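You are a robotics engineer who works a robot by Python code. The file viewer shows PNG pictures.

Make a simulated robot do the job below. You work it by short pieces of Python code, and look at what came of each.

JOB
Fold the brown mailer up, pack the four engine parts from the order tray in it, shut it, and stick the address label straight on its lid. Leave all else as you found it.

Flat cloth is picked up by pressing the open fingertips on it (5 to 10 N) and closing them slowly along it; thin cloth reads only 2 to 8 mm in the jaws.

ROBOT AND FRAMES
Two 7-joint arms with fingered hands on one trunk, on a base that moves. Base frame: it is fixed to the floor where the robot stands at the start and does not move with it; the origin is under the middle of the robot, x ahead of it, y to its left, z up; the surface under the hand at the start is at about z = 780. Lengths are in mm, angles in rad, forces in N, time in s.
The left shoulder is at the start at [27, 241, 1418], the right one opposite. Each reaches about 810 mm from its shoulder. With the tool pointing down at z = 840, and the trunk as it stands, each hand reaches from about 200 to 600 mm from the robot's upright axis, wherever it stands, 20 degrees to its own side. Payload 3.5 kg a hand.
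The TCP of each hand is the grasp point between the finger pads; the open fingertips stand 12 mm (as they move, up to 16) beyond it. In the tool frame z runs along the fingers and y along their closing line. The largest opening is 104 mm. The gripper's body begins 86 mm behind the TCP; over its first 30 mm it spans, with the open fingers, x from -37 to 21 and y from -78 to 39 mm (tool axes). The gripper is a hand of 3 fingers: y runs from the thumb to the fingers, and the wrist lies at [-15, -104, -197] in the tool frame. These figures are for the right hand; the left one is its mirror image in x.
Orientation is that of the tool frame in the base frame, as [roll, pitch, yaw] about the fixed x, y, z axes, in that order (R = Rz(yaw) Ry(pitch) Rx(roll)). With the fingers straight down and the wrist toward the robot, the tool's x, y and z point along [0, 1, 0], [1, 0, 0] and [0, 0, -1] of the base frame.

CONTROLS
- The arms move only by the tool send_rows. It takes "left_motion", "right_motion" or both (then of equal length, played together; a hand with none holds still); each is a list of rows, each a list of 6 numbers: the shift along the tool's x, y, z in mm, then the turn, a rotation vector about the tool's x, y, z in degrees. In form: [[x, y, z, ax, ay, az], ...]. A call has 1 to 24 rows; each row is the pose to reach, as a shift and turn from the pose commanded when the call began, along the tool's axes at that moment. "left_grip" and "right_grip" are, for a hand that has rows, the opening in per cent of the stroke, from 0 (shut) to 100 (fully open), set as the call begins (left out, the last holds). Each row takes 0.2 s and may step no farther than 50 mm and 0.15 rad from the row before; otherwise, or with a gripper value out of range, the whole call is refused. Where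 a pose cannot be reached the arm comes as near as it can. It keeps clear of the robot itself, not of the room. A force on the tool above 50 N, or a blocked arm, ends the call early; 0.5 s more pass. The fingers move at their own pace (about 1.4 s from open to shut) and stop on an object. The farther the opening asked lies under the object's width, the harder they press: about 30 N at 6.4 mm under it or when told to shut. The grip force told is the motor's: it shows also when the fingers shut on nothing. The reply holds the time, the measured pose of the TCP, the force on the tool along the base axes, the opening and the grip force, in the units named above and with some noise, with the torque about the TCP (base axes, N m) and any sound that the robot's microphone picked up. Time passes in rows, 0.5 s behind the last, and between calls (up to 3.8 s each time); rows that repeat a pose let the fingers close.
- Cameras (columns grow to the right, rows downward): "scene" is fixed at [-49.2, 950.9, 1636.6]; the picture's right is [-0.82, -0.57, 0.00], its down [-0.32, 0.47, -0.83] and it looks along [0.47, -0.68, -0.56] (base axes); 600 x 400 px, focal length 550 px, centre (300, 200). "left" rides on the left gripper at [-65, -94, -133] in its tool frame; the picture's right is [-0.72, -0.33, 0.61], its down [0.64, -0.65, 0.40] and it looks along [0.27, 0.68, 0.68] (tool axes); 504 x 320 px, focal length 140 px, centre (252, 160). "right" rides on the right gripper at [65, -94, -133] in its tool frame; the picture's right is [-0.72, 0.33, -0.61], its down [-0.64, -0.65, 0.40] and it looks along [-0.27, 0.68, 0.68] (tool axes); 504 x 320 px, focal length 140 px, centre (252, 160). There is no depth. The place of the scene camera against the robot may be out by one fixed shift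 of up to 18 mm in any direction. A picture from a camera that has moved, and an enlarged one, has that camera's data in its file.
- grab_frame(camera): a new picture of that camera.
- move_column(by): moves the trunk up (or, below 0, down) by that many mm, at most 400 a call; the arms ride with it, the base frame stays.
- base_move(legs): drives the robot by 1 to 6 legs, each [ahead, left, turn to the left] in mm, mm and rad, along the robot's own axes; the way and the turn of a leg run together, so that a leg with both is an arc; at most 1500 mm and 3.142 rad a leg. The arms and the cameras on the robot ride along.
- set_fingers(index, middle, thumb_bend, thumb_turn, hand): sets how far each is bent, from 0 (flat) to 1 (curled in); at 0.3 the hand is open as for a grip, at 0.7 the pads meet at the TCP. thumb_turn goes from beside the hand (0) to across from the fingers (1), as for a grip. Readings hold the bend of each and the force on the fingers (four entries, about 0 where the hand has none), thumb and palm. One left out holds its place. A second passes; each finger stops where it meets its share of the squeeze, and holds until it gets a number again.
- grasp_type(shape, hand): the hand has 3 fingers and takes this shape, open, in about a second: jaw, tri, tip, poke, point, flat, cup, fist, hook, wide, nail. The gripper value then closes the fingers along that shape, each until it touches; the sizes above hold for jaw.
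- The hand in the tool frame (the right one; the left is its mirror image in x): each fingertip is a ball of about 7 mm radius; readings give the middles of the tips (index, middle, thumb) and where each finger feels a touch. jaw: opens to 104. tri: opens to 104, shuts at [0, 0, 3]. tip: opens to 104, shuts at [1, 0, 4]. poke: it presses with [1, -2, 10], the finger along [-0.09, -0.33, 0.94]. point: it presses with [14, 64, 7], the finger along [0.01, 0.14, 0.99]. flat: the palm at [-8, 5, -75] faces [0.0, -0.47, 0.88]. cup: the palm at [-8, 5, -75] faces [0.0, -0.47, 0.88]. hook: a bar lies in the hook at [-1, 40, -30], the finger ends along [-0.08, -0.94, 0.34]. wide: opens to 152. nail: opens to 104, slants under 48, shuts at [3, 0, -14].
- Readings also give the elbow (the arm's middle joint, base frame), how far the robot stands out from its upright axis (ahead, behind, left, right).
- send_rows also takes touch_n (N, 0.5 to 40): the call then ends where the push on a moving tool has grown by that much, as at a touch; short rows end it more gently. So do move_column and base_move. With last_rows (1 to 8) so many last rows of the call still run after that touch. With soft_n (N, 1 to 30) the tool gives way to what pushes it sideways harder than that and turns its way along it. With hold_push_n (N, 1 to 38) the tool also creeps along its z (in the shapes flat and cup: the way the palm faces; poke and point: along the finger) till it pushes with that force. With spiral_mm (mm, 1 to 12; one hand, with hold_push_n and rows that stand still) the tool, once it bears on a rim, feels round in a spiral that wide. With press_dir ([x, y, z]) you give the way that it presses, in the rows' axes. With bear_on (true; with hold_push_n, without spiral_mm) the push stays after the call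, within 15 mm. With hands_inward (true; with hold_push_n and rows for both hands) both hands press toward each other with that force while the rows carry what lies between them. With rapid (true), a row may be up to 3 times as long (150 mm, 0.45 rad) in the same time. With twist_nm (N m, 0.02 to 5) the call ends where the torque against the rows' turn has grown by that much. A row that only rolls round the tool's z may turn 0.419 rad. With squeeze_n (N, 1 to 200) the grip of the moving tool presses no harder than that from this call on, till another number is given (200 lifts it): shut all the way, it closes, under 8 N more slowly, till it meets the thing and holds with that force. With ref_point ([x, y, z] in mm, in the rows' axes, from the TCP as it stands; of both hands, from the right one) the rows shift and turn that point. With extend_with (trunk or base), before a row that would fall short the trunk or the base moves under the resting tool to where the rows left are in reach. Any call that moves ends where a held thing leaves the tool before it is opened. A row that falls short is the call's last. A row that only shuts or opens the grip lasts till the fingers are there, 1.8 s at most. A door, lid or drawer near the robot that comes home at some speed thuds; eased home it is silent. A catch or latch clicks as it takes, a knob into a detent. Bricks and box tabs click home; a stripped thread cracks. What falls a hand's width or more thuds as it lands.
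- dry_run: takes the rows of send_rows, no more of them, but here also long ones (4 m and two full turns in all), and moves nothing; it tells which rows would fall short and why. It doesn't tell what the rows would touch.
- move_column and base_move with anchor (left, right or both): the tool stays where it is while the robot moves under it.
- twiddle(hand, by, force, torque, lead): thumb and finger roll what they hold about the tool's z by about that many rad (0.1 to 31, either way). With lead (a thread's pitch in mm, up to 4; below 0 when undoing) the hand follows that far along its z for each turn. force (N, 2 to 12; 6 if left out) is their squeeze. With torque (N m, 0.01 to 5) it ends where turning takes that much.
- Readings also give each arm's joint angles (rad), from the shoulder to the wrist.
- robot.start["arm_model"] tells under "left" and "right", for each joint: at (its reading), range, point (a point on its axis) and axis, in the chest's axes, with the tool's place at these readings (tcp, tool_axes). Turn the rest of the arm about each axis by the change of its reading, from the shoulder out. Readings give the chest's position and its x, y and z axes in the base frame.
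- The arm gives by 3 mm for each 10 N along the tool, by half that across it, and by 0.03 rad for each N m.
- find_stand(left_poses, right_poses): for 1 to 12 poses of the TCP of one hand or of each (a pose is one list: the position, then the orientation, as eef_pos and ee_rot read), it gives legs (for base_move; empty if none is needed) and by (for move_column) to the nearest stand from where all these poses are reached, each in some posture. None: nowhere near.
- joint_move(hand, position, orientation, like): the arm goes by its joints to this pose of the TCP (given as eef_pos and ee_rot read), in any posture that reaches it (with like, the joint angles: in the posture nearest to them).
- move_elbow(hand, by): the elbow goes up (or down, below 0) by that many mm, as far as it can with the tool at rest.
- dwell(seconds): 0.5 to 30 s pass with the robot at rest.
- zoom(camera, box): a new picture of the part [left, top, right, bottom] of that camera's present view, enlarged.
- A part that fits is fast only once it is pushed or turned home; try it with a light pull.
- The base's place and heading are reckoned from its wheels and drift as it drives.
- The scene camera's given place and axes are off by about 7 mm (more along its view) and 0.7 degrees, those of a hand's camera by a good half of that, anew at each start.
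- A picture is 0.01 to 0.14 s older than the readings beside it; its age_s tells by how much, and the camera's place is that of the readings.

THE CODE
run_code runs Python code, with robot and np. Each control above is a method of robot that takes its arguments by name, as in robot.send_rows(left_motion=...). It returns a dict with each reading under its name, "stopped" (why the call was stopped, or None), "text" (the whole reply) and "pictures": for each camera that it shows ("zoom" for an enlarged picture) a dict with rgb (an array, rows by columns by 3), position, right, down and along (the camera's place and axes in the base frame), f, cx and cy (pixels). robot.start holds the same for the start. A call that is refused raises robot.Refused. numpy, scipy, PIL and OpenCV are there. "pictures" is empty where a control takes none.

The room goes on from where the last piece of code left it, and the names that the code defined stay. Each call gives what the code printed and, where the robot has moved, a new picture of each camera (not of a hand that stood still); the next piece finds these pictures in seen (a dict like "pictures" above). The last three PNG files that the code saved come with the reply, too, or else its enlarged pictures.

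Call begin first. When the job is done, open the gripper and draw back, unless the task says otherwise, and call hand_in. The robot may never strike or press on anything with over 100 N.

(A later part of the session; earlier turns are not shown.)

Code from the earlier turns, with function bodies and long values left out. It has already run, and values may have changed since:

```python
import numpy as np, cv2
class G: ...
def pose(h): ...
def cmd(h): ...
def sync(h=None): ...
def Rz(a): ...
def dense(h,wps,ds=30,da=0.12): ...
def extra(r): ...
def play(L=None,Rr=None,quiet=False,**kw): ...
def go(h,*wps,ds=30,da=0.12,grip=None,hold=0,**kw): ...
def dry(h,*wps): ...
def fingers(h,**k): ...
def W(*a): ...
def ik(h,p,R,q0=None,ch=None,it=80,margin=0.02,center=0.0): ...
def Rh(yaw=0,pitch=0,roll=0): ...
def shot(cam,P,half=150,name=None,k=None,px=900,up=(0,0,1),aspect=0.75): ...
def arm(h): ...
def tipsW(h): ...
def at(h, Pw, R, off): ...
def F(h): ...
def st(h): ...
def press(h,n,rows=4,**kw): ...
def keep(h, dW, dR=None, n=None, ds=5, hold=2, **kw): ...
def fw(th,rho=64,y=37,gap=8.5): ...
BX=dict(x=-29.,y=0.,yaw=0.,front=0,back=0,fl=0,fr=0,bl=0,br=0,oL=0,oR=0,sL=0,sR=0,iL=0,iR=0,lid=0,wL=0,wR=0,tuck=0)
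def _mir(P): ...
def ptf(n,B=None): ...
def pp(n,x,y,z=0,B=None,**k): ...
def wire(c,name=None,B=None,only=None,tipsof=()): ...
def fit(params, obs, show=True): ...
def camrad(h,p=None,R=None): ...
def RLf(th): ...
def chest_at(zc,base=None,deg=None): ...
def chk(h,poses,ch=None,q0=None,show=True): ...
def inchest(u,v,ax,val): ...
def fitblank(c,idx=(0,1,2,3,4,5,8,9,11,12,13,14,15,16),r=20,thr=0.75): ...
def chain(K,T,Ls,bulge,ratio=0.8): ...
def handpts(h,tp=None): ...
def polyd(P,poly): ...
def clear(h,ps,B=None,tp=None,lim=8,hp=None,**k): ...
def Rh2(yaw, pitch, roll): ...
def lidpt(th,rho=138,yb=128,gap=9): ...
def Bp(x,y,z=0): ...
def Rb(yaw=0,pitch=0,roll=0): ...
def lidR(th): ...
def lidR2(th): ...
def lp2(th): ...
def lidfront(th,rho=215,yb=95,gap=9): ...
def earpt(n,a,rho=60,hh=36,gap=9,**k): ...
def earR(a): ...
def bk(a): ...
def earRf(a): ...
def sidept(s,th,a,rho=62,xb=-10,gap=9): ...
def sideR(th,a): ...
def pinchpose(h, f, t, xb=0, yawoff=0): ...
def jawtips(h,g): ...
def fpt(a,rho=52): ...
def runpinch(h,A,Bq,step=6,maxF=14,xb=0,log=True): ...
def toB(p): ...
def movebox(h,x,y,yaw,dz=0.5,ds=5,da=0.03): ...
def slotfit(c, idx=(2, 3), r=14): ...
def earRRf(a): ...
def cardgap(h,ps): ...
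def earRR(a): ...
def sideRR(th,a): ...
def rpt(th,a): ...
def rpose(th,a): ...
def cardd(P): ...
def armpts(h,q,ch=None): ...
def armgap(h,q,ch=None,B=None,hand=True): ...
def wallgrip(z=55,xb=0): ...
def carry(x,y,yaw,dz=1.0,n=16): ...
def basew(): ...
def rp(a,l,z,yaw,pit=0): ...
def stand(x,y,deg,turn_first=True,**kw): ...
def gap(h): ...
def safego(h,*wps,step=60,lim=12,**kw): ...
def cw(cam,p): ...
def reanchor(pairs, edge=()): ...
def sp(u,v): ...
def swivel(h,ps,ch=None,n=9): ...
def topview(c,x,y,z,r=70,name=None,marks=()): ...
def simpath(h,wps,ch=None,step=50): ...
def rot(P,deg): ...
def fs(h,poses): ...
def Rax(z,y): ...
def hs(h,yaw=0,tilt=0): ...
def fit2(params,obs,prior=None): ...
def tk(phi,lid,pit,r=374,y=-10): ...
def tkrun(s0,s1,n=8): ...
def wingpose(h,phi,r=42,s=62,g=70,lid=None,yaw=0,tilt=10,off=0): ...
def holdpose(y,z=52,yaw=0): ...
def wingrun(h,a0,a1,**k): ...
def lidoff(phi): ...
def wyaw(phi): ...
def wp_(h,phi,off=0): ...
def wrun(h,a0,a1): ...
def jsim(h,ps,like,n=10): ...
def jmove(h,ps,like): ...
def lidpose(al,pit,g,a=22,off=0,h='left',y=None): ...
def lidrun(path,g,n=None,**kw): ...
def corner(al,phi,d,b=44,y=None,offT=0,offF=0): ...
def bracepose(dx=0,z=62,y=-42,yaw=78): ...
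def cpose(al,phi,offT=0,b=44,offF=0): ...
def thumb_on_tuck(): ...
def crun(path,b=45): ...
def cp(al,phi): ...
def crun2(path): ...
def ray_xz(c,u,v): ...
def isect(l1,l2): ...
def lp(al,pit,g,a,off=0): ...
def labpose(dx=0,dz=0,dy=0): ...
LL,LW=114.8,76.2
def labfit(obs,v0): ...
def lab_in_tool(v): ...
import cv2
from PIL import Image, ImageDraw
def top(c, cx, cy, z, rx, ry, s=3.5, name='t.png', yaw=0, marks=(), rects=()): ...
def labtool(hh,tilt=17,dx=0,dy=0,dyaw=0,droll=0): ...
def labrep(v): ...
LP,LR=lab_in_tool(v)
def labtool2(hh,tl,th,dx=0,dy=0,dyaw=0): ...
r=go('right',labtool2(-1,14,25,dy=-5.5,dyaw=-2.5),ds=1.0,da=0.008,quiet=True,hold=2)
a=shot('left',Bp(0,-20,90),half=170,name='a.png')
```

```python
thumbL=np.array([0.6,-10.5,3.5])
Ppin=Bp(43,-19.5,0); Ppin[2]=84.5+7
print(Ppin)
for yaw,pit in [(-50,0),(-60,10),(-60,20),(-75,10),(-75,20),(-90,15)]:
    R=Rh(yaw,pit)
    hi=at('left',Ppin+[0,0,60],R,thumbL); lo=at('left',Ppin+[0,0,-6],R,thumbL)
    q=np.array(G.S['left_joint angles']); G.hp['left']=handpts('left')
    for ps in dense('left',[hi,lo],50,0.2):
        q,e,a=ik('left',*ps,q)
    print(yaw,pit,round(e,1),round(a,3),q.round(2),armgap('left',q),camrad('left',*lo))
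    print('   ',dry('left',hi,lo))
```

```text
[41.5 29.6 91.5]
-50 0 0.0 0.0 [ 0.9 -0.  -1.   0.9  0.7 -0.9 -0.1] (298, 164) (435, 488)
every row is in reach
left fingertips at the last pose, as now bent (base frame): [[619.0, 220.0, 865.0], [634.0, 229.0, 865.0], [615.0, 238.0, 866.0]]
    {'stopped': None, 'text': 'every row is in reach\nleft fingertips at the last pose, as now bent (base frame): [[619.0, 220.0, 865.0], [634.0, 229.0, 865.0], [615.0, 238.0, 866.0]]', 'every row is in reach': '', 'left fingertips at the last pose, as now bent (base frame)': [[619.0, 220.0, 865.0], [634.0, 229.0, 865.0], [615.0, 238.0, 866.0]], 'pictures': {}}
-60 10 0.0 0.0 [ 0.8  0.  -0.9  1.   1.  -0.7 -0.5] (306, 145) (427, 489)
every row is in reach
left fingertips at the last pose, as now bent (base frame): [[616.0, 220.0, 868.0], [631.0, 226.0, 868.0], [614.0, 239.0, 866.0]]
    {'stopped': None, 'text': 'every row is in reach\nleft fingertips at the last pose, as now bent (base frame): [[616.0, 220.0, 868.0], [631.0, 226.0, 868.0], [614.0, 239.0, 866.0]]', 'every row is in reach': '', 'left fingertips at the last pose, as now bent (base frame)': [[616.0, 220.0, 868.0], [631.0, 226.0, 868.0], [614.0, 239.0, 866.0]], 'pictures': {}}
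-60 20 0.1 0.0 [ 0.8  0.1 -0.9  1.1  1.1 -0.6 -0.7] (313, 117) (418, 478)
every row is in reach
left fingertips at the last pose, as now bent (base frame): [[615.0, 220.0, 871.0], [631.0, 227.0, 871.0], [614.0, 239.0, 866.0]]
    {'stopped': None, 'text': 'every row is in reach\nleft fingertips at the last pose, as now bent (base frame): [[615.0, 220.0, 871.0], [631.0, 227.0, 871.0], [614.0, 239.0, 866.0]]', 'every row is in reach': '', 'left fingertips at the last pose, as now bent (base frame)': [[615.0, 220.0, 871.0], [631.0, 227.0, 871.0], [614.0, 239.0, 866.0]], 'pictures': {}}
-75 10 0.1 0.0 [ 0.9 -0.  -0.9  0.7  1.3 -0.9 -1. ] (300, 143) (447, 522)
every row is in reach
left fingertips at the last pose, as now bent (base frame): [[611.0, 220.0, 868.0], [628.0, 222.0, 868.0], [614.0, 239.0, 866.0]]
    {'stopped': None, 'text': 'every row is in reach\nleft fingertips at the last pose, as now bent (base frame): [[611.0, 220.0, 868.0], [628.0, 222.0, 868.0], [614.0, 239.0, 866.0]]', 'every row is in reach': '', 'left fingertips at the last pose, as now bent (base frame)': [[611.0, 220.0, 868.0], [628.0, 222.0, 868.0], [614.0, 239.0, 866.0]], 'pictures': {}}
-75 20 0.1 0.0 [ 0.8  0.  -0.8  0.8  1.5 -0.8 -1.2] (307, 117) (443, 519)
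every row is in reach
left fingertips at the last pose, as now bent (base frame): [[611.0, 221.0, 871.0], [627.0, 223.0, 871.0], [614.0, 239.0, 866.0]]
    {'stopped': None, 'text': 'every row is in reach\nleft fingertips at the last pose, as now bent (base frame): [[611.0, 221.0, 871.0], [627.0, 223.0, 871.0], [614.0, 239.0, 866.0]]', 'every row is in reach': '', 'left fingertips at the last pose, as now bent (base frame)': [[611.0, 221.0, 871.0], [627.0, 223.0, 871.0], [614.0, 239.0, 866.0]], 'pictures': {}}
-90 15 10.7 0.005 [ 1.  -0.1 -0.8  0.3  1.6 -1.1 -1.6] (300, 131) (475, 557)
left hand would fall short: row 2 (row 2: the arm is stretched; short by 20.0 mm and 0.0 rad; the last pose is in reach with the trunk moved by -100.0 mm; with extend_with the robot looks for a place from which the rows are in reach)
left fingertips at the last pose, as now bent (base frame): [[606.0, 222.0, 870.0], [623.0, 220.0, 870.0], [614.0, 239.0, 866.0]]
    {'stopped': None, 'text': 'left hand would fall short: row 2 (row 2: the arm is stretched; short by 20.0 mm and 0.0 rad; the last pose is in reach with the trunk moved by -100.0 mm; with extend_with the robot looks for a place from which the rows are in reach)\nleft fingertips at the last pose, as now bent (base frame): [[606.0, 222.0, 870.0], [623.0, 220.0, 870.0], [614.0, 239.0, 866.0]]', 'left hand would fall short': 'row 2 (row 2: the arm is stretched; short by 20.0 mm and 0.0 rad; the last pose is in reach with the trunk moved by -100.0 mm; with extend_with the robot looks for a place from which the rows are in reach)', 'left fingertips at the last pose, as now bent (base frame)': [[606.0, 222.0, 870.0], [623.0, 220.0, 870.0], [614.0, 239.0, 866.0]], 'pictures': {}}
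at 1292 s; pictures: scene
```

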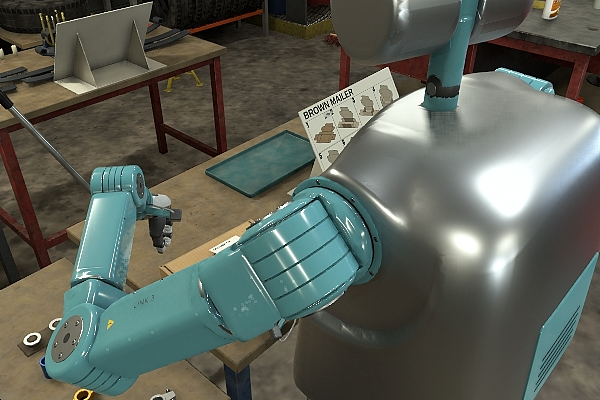

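```python
RP=Rh(-68,12)
Ppin=Bp(46,-19.5,0); Ppin[2]=84+7
h1=at('left',Ppin+[0,40,95],RP,thumbL); h2=at('left',Ppin+[0,0,20],RP,thumbL)
r=safego('left',h1,h2)
st('left'); st('right')
a=shot('left',Bp(20,-20,90),half=110,name='a.png')
b=shot('right',Bp(20,-20,90),half=110,name='b.png')
```

```text
gap (304, 163) left q [0.88, 0.04, -0.89, 0.97, 1.14, -0.83, -0.72] elbowW [-220.9  317.6  318.2] wristW [  7.3 158.4 287.4]
left tipsW [[46.4, 11.9, 113.7], [62.5, 18.6, 114.2], [45.7, 31.3, 111.0]] F [-0.7 -0.1 -0.4] ff [0.1, 0.1, 0.1, 0.0, 0.0, 0.1]
right tipsW [[-38.4, 38.8, 108.1], [-40.9, 20.8, 108.2], [-43.5, 35.1, 97.1]] F [ 0.6  0.3 -0.8] ff [3.9, 1.9, 0.0, 0.0, 5.7, 0.0]
at 1296 s; pictures: scene, left, a.png, b.png
```

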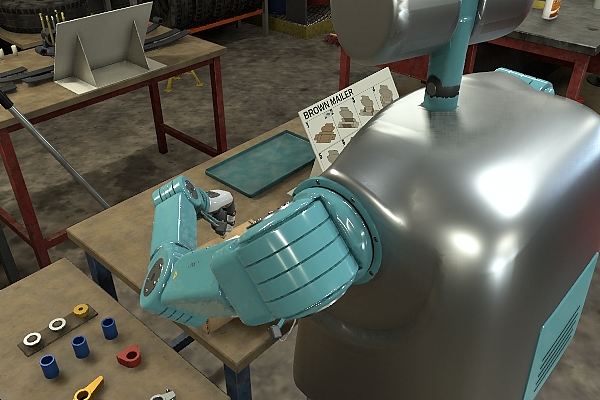

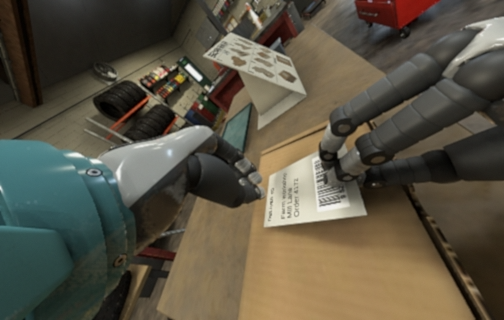

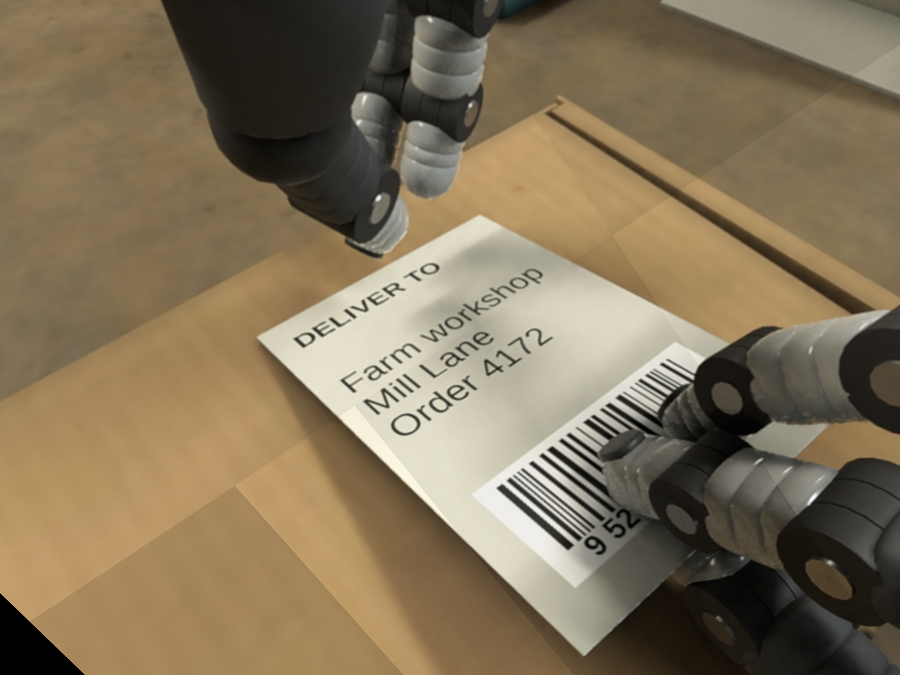

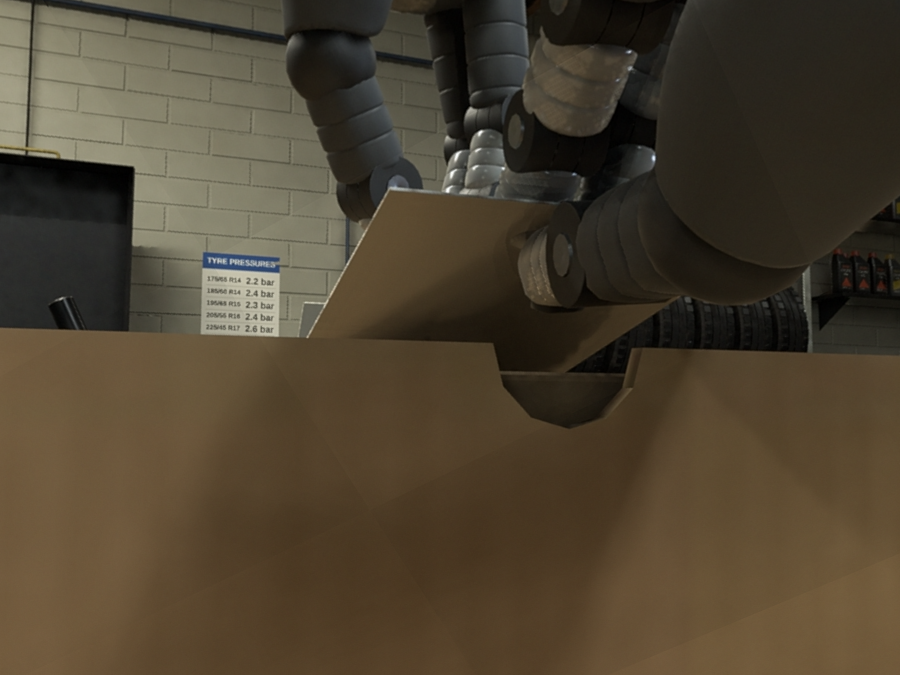

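```python
r=keep('left',[-1.5,-1,-16],ds=4,hold=2,touch_n=3)
st('left'); st('right')
dn=lambda h: list(cmd(h)[1].T@np.array([0,0,-1.0]))
r=press('left',3,rows=14,bear_on=True,press_dir=dn('left'))
print(extra(r)); st('left'); st('right')
a=shot('left',Bp(20,-20,90),half=110,name='a.png')
top(a,*Bp(0,0,0)[:2],81,100,135,s=4,name='t.png',yaw=BX['yaw'],rects=[(-LL/2,LL/2,-19.5-LW/2,-19.5+LW/2)])
```

```text
left tipsW [[45.4, 11.4, 98.4], [61.4, 18.1, 98.9], [44.7, 30.8, 95.7]] F [-0.3  0.1 -0.8] ff [0.0, 0.1, 0.0, 0.0, 0.1, 0.0]
right tipsW [[-38.4, 38.6, 108.1], [-39.7, 21.3, 108.2], [-43.4, 34.9, 97.1]] F [-0.7 -0.5 -0.6] ff [4.0, 1.8, 0.1, 0.0, 5.9, 0.0]
  > left joints allow a turn about the tool's z of: [0.349, -1.222]
left: p=[618.4 228.1 878.6] F=[0.6 1.2 4.4] T=[0.06, 0.04, 0.0] w=1.8 gf=0.1 ff=[0.0, 0.0, 0.0, 0.0, 4.4, 0.0] W=[47.7 21.5 98.6]
left joints allow a turn about the tool's z of: [0.349, -1.222]
left tipsW [[45.3, 11.1, 95.7], [61.4, 17.9, 96.2], [44.9, 28.7, 93.5]] F [0.4 1.3 4.4] ff [0.0, 0.0, 0.0, 0.0, 4.4, 0.0]
right tipsW [[-38.6, 38.7, 108.0], [-39.9, 21.4, 108.1], [-43.8, 33.8, 97.1]] F [ 0.1 -1.   0. ] ff [3.7, 1.7, 0.0, 0.1, 5.9, 0.1]
at 1301 s; pictures: scene, left, a.png, t.png
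```

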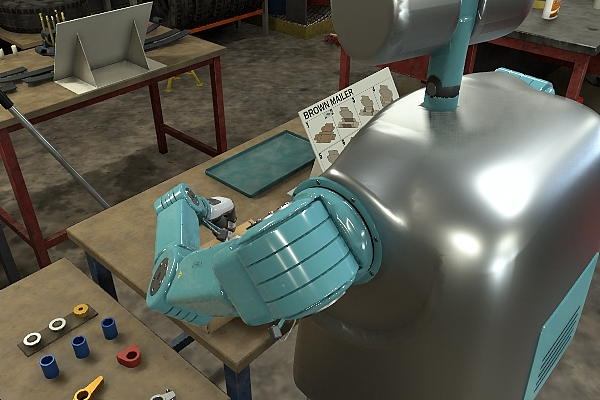

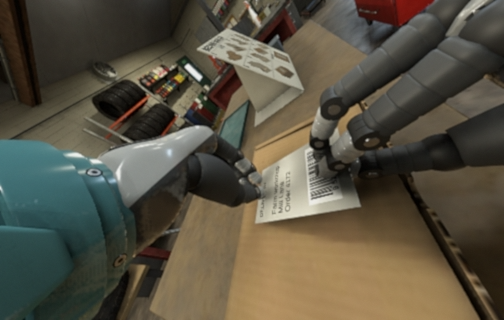

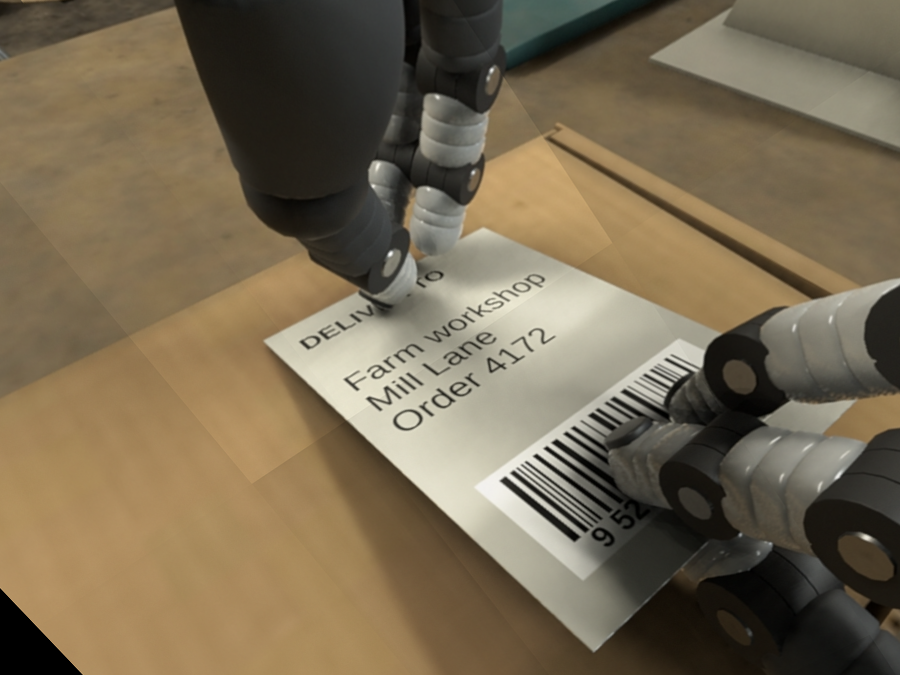

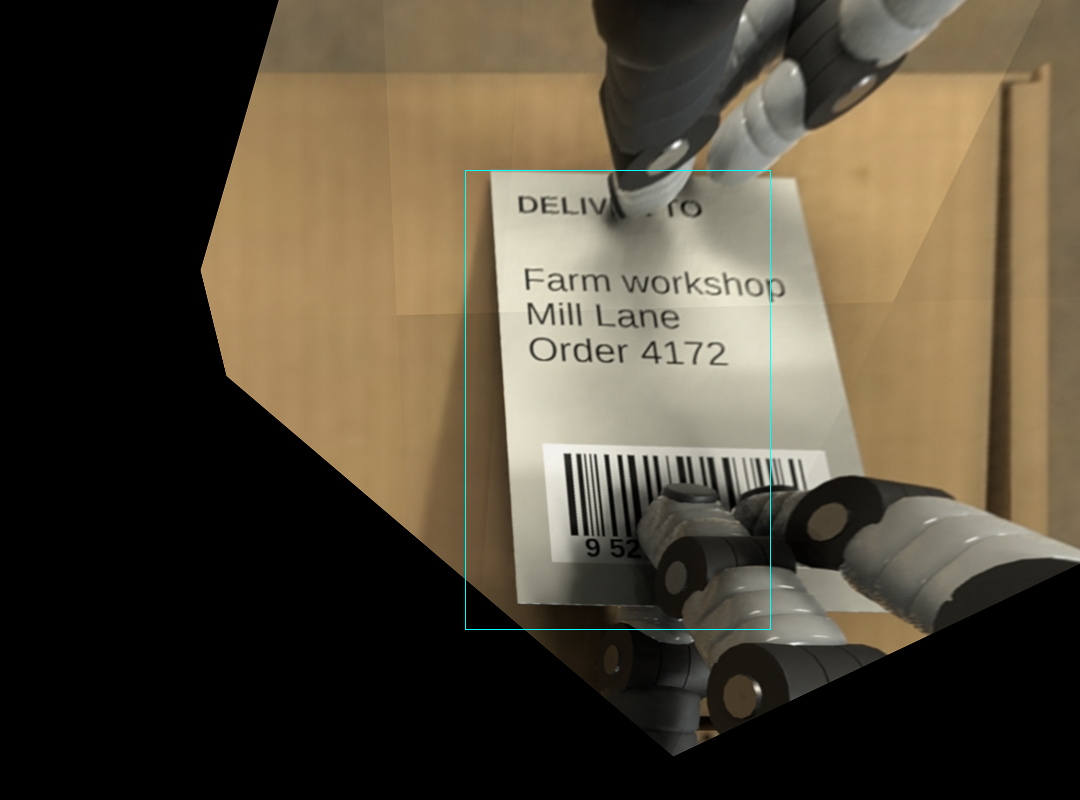

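```python
def edgefit(img,xs,y0,y1,sign=1):
    g=cv2.GaussianBlur(img.astype(float).sum(2),(0,0),1.2); P=[]
    for x in xs:
        col=g[y0:y1,x-2:x+3].mean(1); d=np.gradient(col)*sign; i=int(np.argmax(d))
        if 2<i<len(d)-3:
            w=np.clip(d[i-3:i+4],0,None); P.append((x,y0+(w*np.arange(i-3,i+4)).sum()/w.sum()))
    P=np.array(P); k=np.polyfit(P[:,0],P[:,1],1)
    for _ in range(3):
        e=P[:,1]-np.polyval(k,P[:,0]); m=np.abs(e)<max(0.6,2*np.median(np.abs(e))); k=np.polyfit(P[m,0],P[m,1],1)
    return round(-np.degrees(np.arctan(k[0])),2), round(np.polyval(k,540),1), int(m.sum()), len(xs)
im=np.array(Image.open('t.png').convert('RGB'))
print('lid back',edgefit(im,list(range(280,580,10))+list(range(945,1010,6)),60,90))
print('label far',edgefit(im,list(range(500,595,5))+list(range(772,792,3)),160,190))
```

```text
lid back (np.float64(-0.03), np.float64(73.1), 41, 41)
label far (np.float64(-1.7), np.float64(170.4), 18, 26)
at 1301 s; pictures: none, as the robot has not moved
```

```python
def labchk(z=81,save=True):
    a=shot('left',Bp(20,-20,90),half=130,name='a.png')
    top(a,*Bp(0,0,0)[:2],z,100,135,s=4,name='t.png',yaw=BX['yaw'],rects=[])
    im=np.array(Image.open('t.png').convert('RGB'))
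    print('lid back',edgefit(im,list(range(280,560,10))+list(range(945,1010,6)),60,90))
    print('label far',edgefit(im,list(range(495,585,5))+list(range(755,776,3)),158,192))
    return im
def slide(h,dW,N,n=6,hold=3):
    p,R=cmd(h); d=G.WR@np.array(dW,float)
    rows=[list(R.T@d*(i+1)/n)+[0,0,0] for i in range(n)]; rows+= [rows[-1]]*hold
    r=play(**{('L' if h=='left' else 'Rr'):[(p+d*min(1,(i+1)/n),R) for i in range(n+hold)]},hold_push_n=N,bear_on=True,press_dir=dn(h))
    return r
print(cmd('left')[0],pose('left')[0])
r=slide('left',[0,3,0],3)
print(extra(r)); st('left'); st('right')
im=labchk()
```

```text
[618.4 228.1 878.6] [618.4 228.1 878.6]
  > left joints allow a turn about the tool's z of: [0.349, -1.222]
left: p=[617.9 230.9 878.9] F=[ 0.  -0.7  3.8] T=[0.03, -0.03, 0.02] w=3.0 gf=0.1 ff=[0.0, 0.0, 0.0, 0.1, 4.3, 0.1] W=[46.8 24.2 98.9]
left joints allow a turn about the tool's z of: [0.349, -1.222]
left tipsW [[44.5, 13.9, 96.0], [60.5, 20.5, 96.5], [44.1, 31.4, 93.8]] F [ 0.1 -0.7  3.8] ff [0.0, 0.0, 0.0, 0.1, 4.3, 0.1]
right tipsW [[-38.7, 38.6, 108.0], [-40.0, 21.2, 108.1], [-43.9, 35.3, 96.7]] F [ 0.4 -0.  -0.7] ff [3.7, 1.7, 0.0, 0.0, 5.9, 0.0]
lid back (np.float64(0.02), np.float64(73.6), 37, 39)
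label far (np.float64(-1.31), np.float64(172.8), 25, 25)
at 1304 s; pictures: scene, a.png, t.png
```

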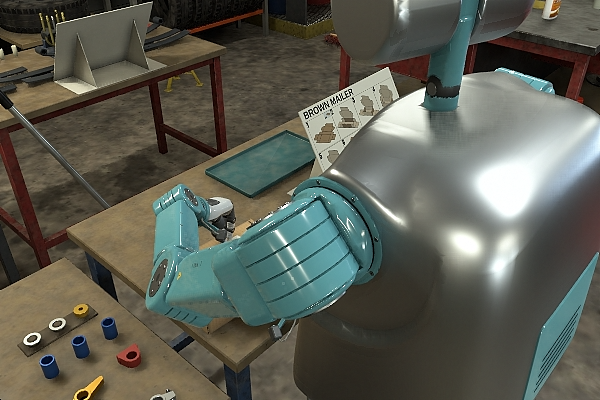

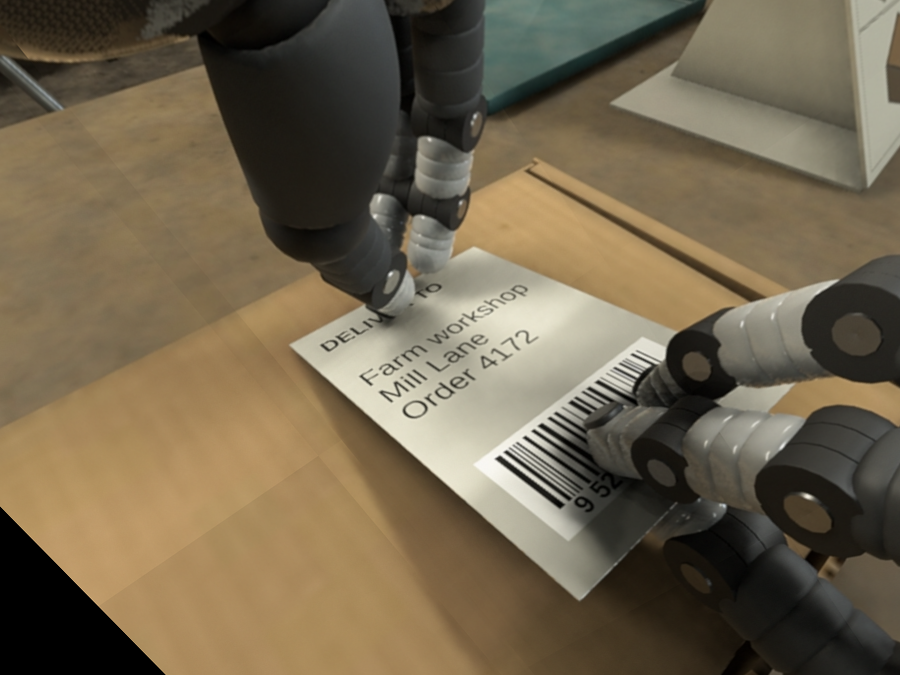

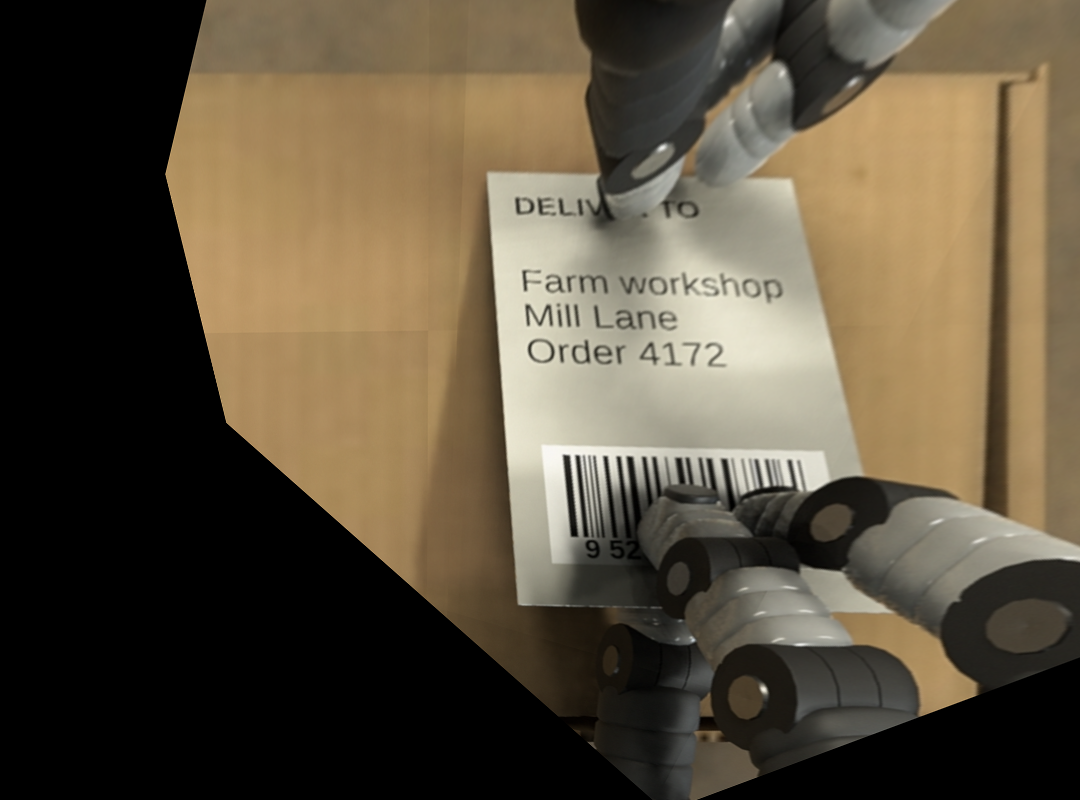

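```python
r=slide('left',[0.3,2.5,0],3)
print(extra(r)); st('left'); st('right')
im=labchk()
```

```text
> left joints allow a turn about the tool's z of: [0.349, -1.222]
left: p=[620.8 234.4 877.8] F=[-0.8  1.2  6.3] T=[0.06, 0.05, 0.01] w=4.8 gf=0.1 ff=[0.0, 0.0, 0.1, 0.0, 5.4, 0.0] W=[49.2 28.  97.8]
left joints allow a turn about the tool's z of: [0.349, -1.222]
left tipsW [[46.9, 17.7, 94.9], [63.0, 24.4, 95.4], [45.1, 35.9, 92.7]] F [-0.9  1.1  6.3] ff [0.0, 0.0, 0.1, 0.0, 5.4, 0.0]
right tipsW [[-38.8, 38.6, 107.9], [-40.0, 21.2, 107.9], [-43.4, 33.8, 96.7]] F [ 0.2 -0.4 -0.2] ff [3.8, 2.0, 0.0, 0.0, 6.3, 0.0]
lid back (np.float64(-0.09), np.float64(69.3), 38, 39)
label far (np.float64(-0.93), np.float64(169.2), 24, 25)
at 1306 s; pictures: scene, left, a.png, t.png
```

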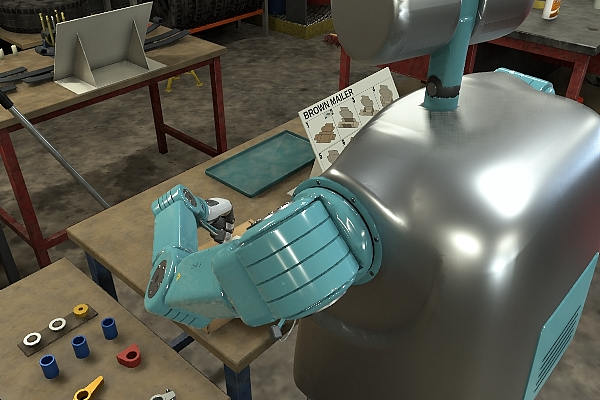

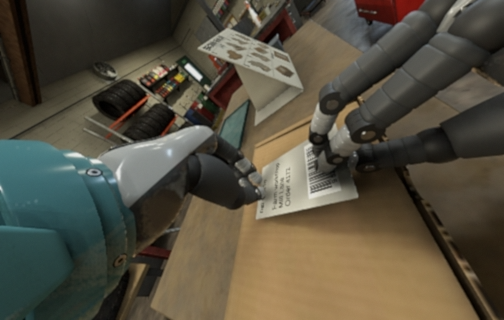

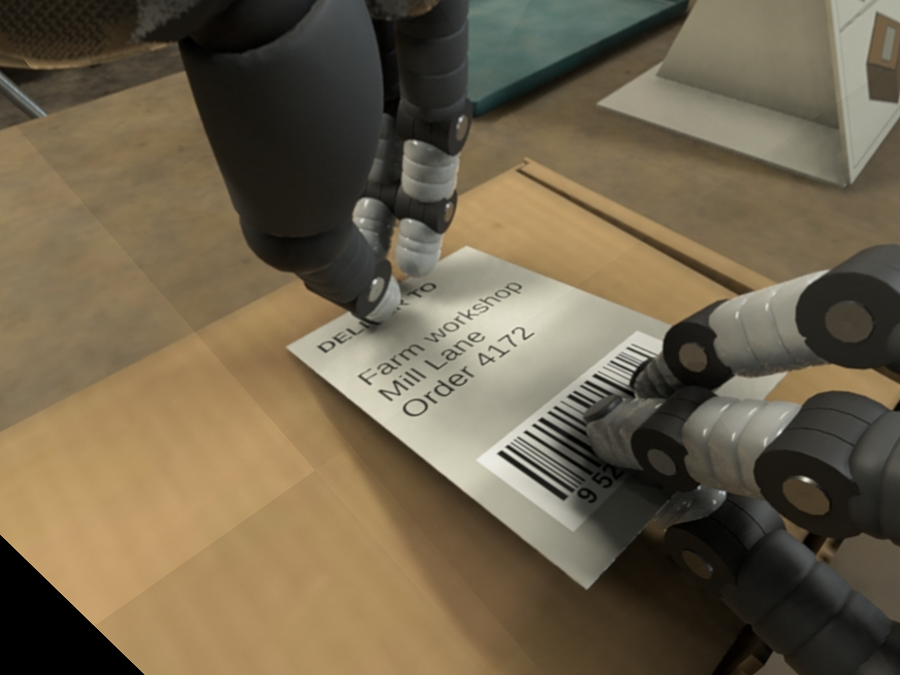

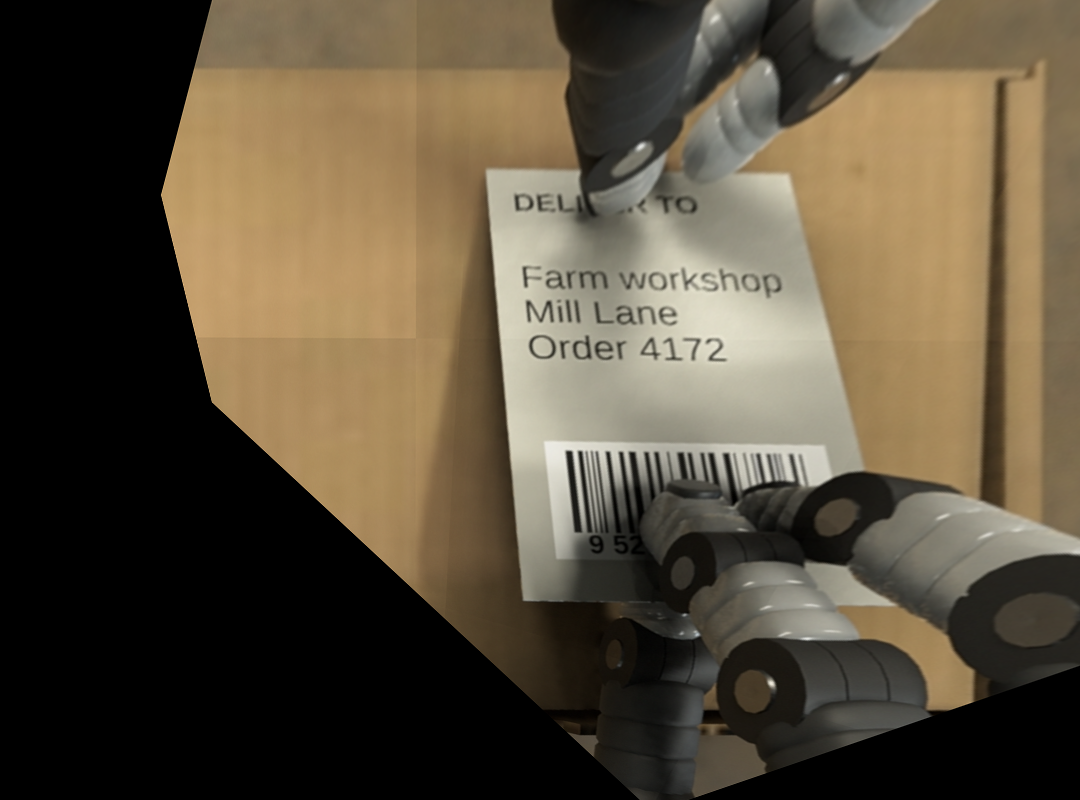

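```python
p,R=cmd('right'); piv=W(Bp(50,-22,84)) if True else None
dR=G.WR@Rz(0.9)@G.WR.T
tgt=(piv+dR@(p-piv),dR@R)
print((tgt[0]-p).round(2))
r=go('right',tgt,hold=3)
st('left'); st('right')
im=labchk()
```

```text
[-0.3 -1.4  0. ]
  > right joints allow a turn about the tool's z of: [0.175, -1.745]
right: p=[529.4 250.5 885.5] F=[-0.9 -0.1 -0.2] T=[-0.03, -0.05, -0.01] w=0.1 gf=6.9 ff=[4.0, 1.9, 0.0, 0.1, 6.3, 0.0] W=[-43.5  32.4 105.5]
left tipsW [[47.0, 17.9, 95.2], [63.0, 24.6, 95.7], [45.2, 36.1, 93.0]] F [ 0.5 -0.6  3.4] ff [0.0, 0.1, 0.0, 0.0, 3.1, 0.0]
right tipsW [[-38.3, 38.1, 108.0], [-39.5, 20.7, 108.1], [-42.9, 33.2, 96.8]] F [-0.9 -0.2 -0.2] ff [4.0, 1.9, 0.0, 0.1, 6.3, 0.0]
lid back (np.float64(-0.08), np.float64(69.3), 38, 39)
label far (np.float64(-0.5), np.float64(169.1), 24, 25)
at 1307 s; pictures: scene, a.png, t.png
```

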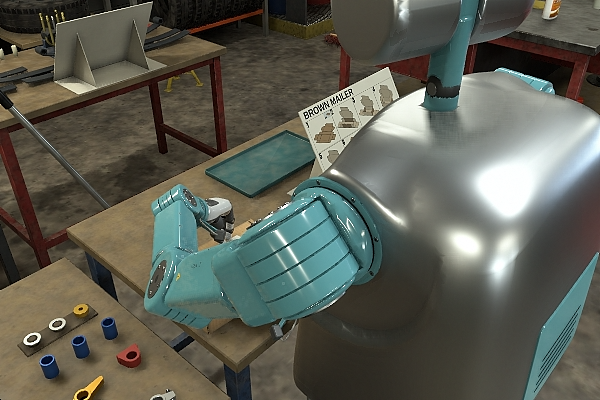

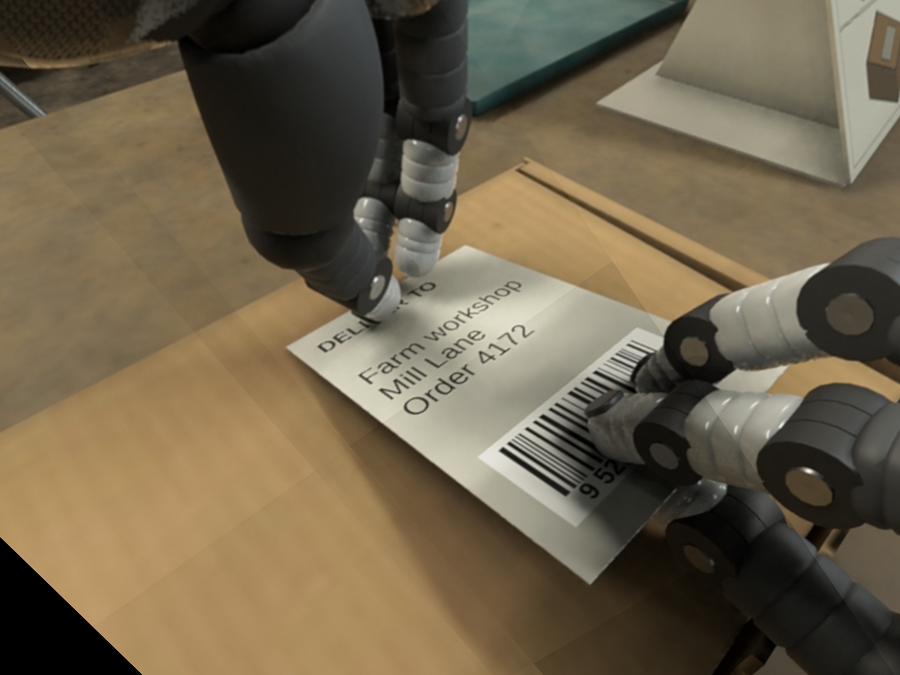

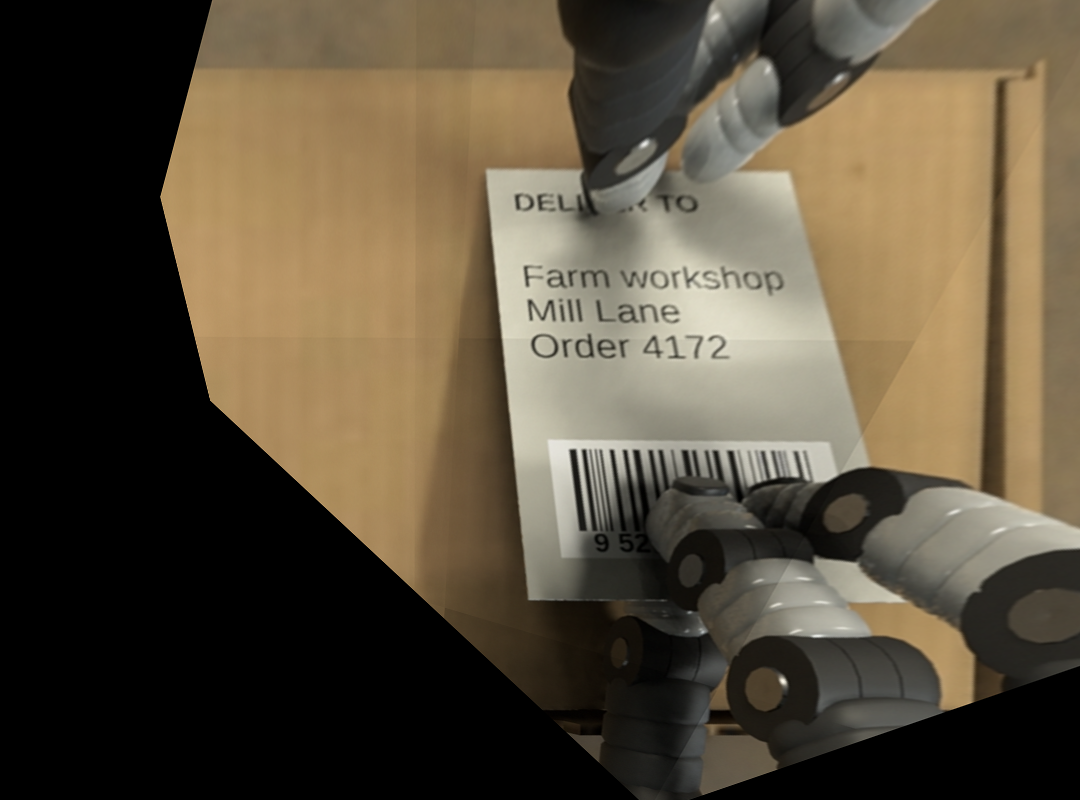

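```python
p,R=cmd('right'); piv=W(Bp(50,-22,84))
dR=G.WR@Rz(0.5)@G.WR.T
r=go('right',(piv+dR@(p-piv),dR@R),hold=2,quiet=True)
r=fingers('right',index=0.63,middle=0.63)
print(extra(r)); st('left'); st('right')
r=fingers('right',index=0.52,middle=0.52)
print(extra(r)); st('left'); st('right')
im=labchk()
b=shot('right',Bp(-40,-20,90),half=70,name='b.png')
```

```text
right [[6.3, 8.3, 5.5], [-11.7, 14.0, 3.5], [0.0, -8.4, 2.4]] [0.65, 0.64, 0.69, 1.0] [0.1, 0.0, 0.0, 0.0, 0.7, 0.0] 

left tipsW [[46.0, 16.6, 95.3], [62.1, 23.3, 95.8], [45.6, 34.5, 93.8]] F [0.3 0.9 4.3] ff [0.1, 0.1, 0.1, 0.0, 4.0, 0.0]
right tipsW [[-36.4, 36.7, 114.2], [-38.2, 18.2, 118.4], [-44.9, 32.6, 98.7]] F [-0.7  0.8 -1.1] ff [0.1, 0.0, 0.0, 0.0, 0.7, 0.0]
right [[5.8, 17.5, 6.4], [-11.1, 28.2, 3.8], [0.0, -8.4, 2.4]] [0.6, 0.54, 0.69, 1.0] [0.1, 0.0, 0.0, 0.0, 0.5, 0.1] 

left tipsW [[46.1, 16.6, 94.9], [62.2, 23.3, 95.4], [44.8, 35.6, 93.5]] F [ 1.1 -0.3  3.6] ff [0.1, 0.1, 0.1, 0.1, 3.3, 0.1]
right tipsW [[-32.7, 35.0, 122.6], [-33.5, 17.1, 131.9], [-44.9, 32.7, 98.8]] F [-0.6  0.6 -0.3] ff [0.1, 0.0, 0.0, 0.0, 0.5, 0.1]
lid back (np.float64(-0.09), np.float64(69.4), 37, 39)
label far (np.float64(-0.15), np.float64(169.3), 24, 25)
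at 1310 s; pictures: scene, right, a.png, t.png, b.png
```

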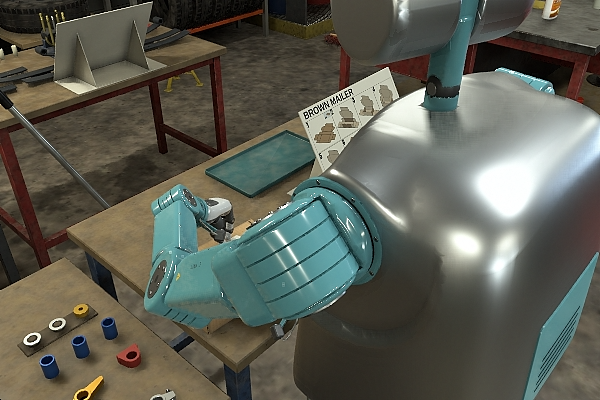

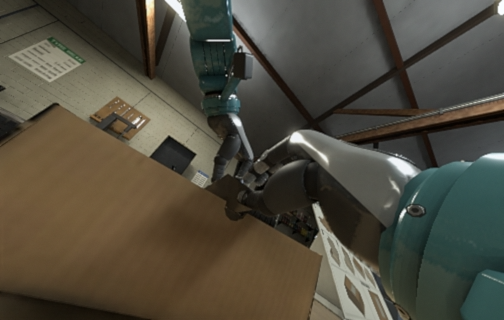

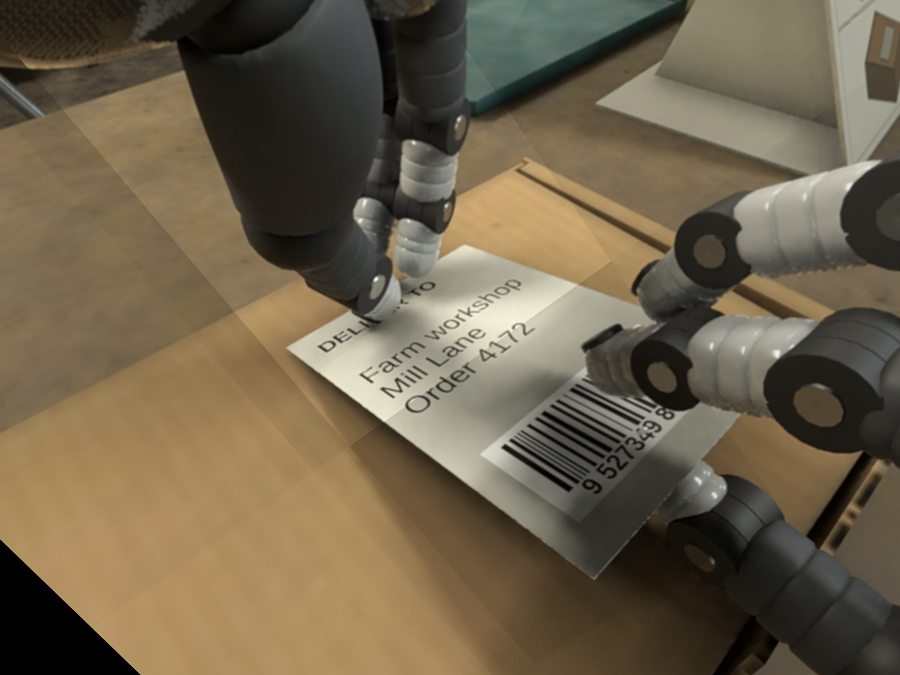

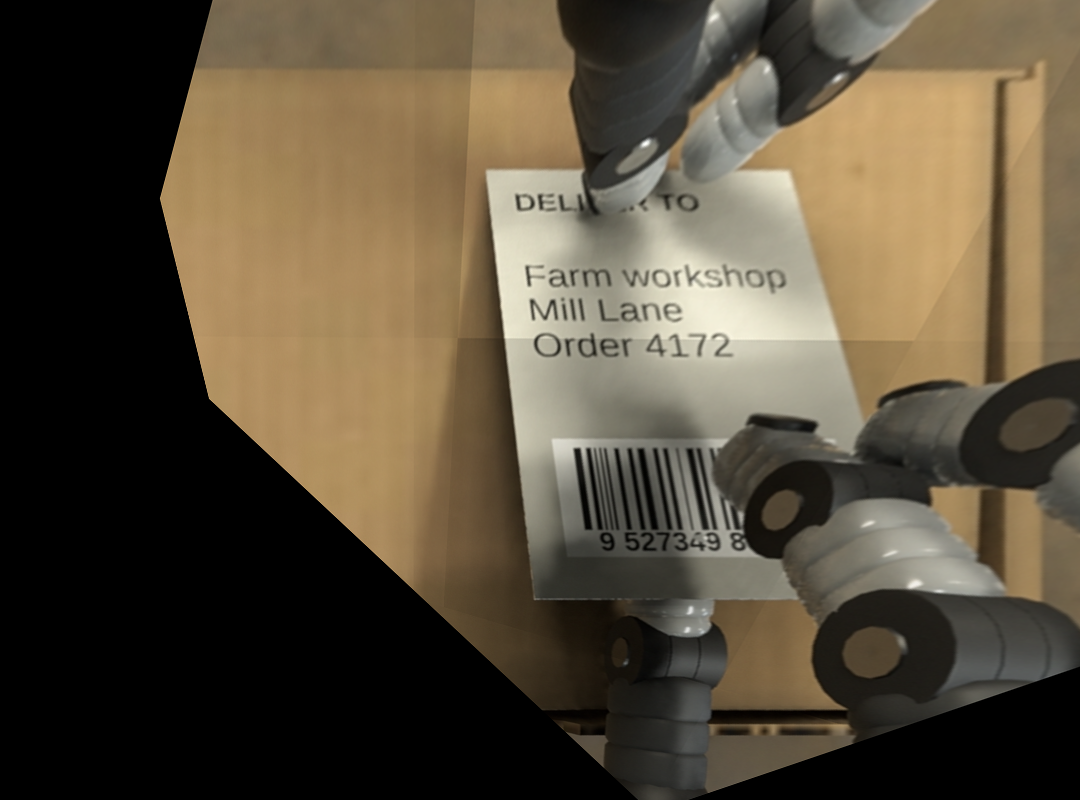

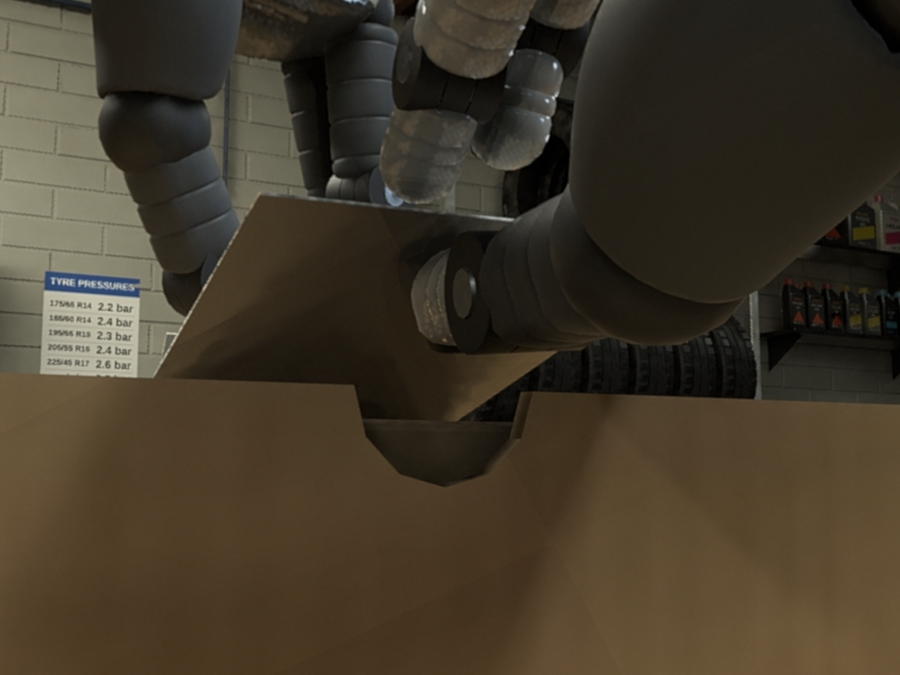

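```python
p,R=cmd('right'); d=Rz(BX['yaw'])@np.array([-1.0,0,0])
w1=(p+G.WR@(d*11+[0,0,-1]),R); w2=(p+G.WR@(d*26+[0,0,-2]),R)
rr=dry('right',w1,w2); print(camrad('right',*w2))
r=go('right',w1,ds=1.5,hold=1,touch_n=4)
print(extra(r)); st('left'); st('right')
im=labchk()
b=shot('right',Bp(-40,-20,90),half=70,name='b.png')
```

```text
every row is in reach
right fingertips at the last pose, as now bent (base frame): [[515.0, 255.0, 900.0], [512.0, 239.0, 909.0], [503.0, 255.0, 875.0]]
(277, 210)
  > right joints allow a turn about the tool's z of: [0.175, -1.745]
right: p=[518.4 252.4 884.7] F=[ 0.9 -0.8 -0.5] T=[0.01, 0.01, 0.0] w=26.1 gf=0.6 ff=[0.1, 0.0, 0.0, 0.0, 0.4, 0.1] W=[-54.6  32.9 104.7]
right joints allow a turn about the tool's z of: [0.175, -1.745]
left tipsW [[45.9, 16.8, 96.3], [62.0, 23.5, 96.8], [44.6, 35.8, 94.9]] F [-0.2  0.5  3.9] ff [0.0, 0.0, 0.0, 0.0, 2.9, 0.0]
right tipsW [[-38.8, 34.8, 133.6], [-43.6, 17.6, 130.0], [-54.9, 33.8, 96.0]] F [ 1.  -0.7 -0.5] ff [0.1, 0.0, 0.0, 0.0, 0.4, 0.1]
lid back (np.float64(-0.09), np.float64(69.2), 38, 39)
label far (np.float64(-0.54), np.float64(169.8), 24, 25)
at 1312 s; pictures: scene, right, a.png, t.png, b.png
```

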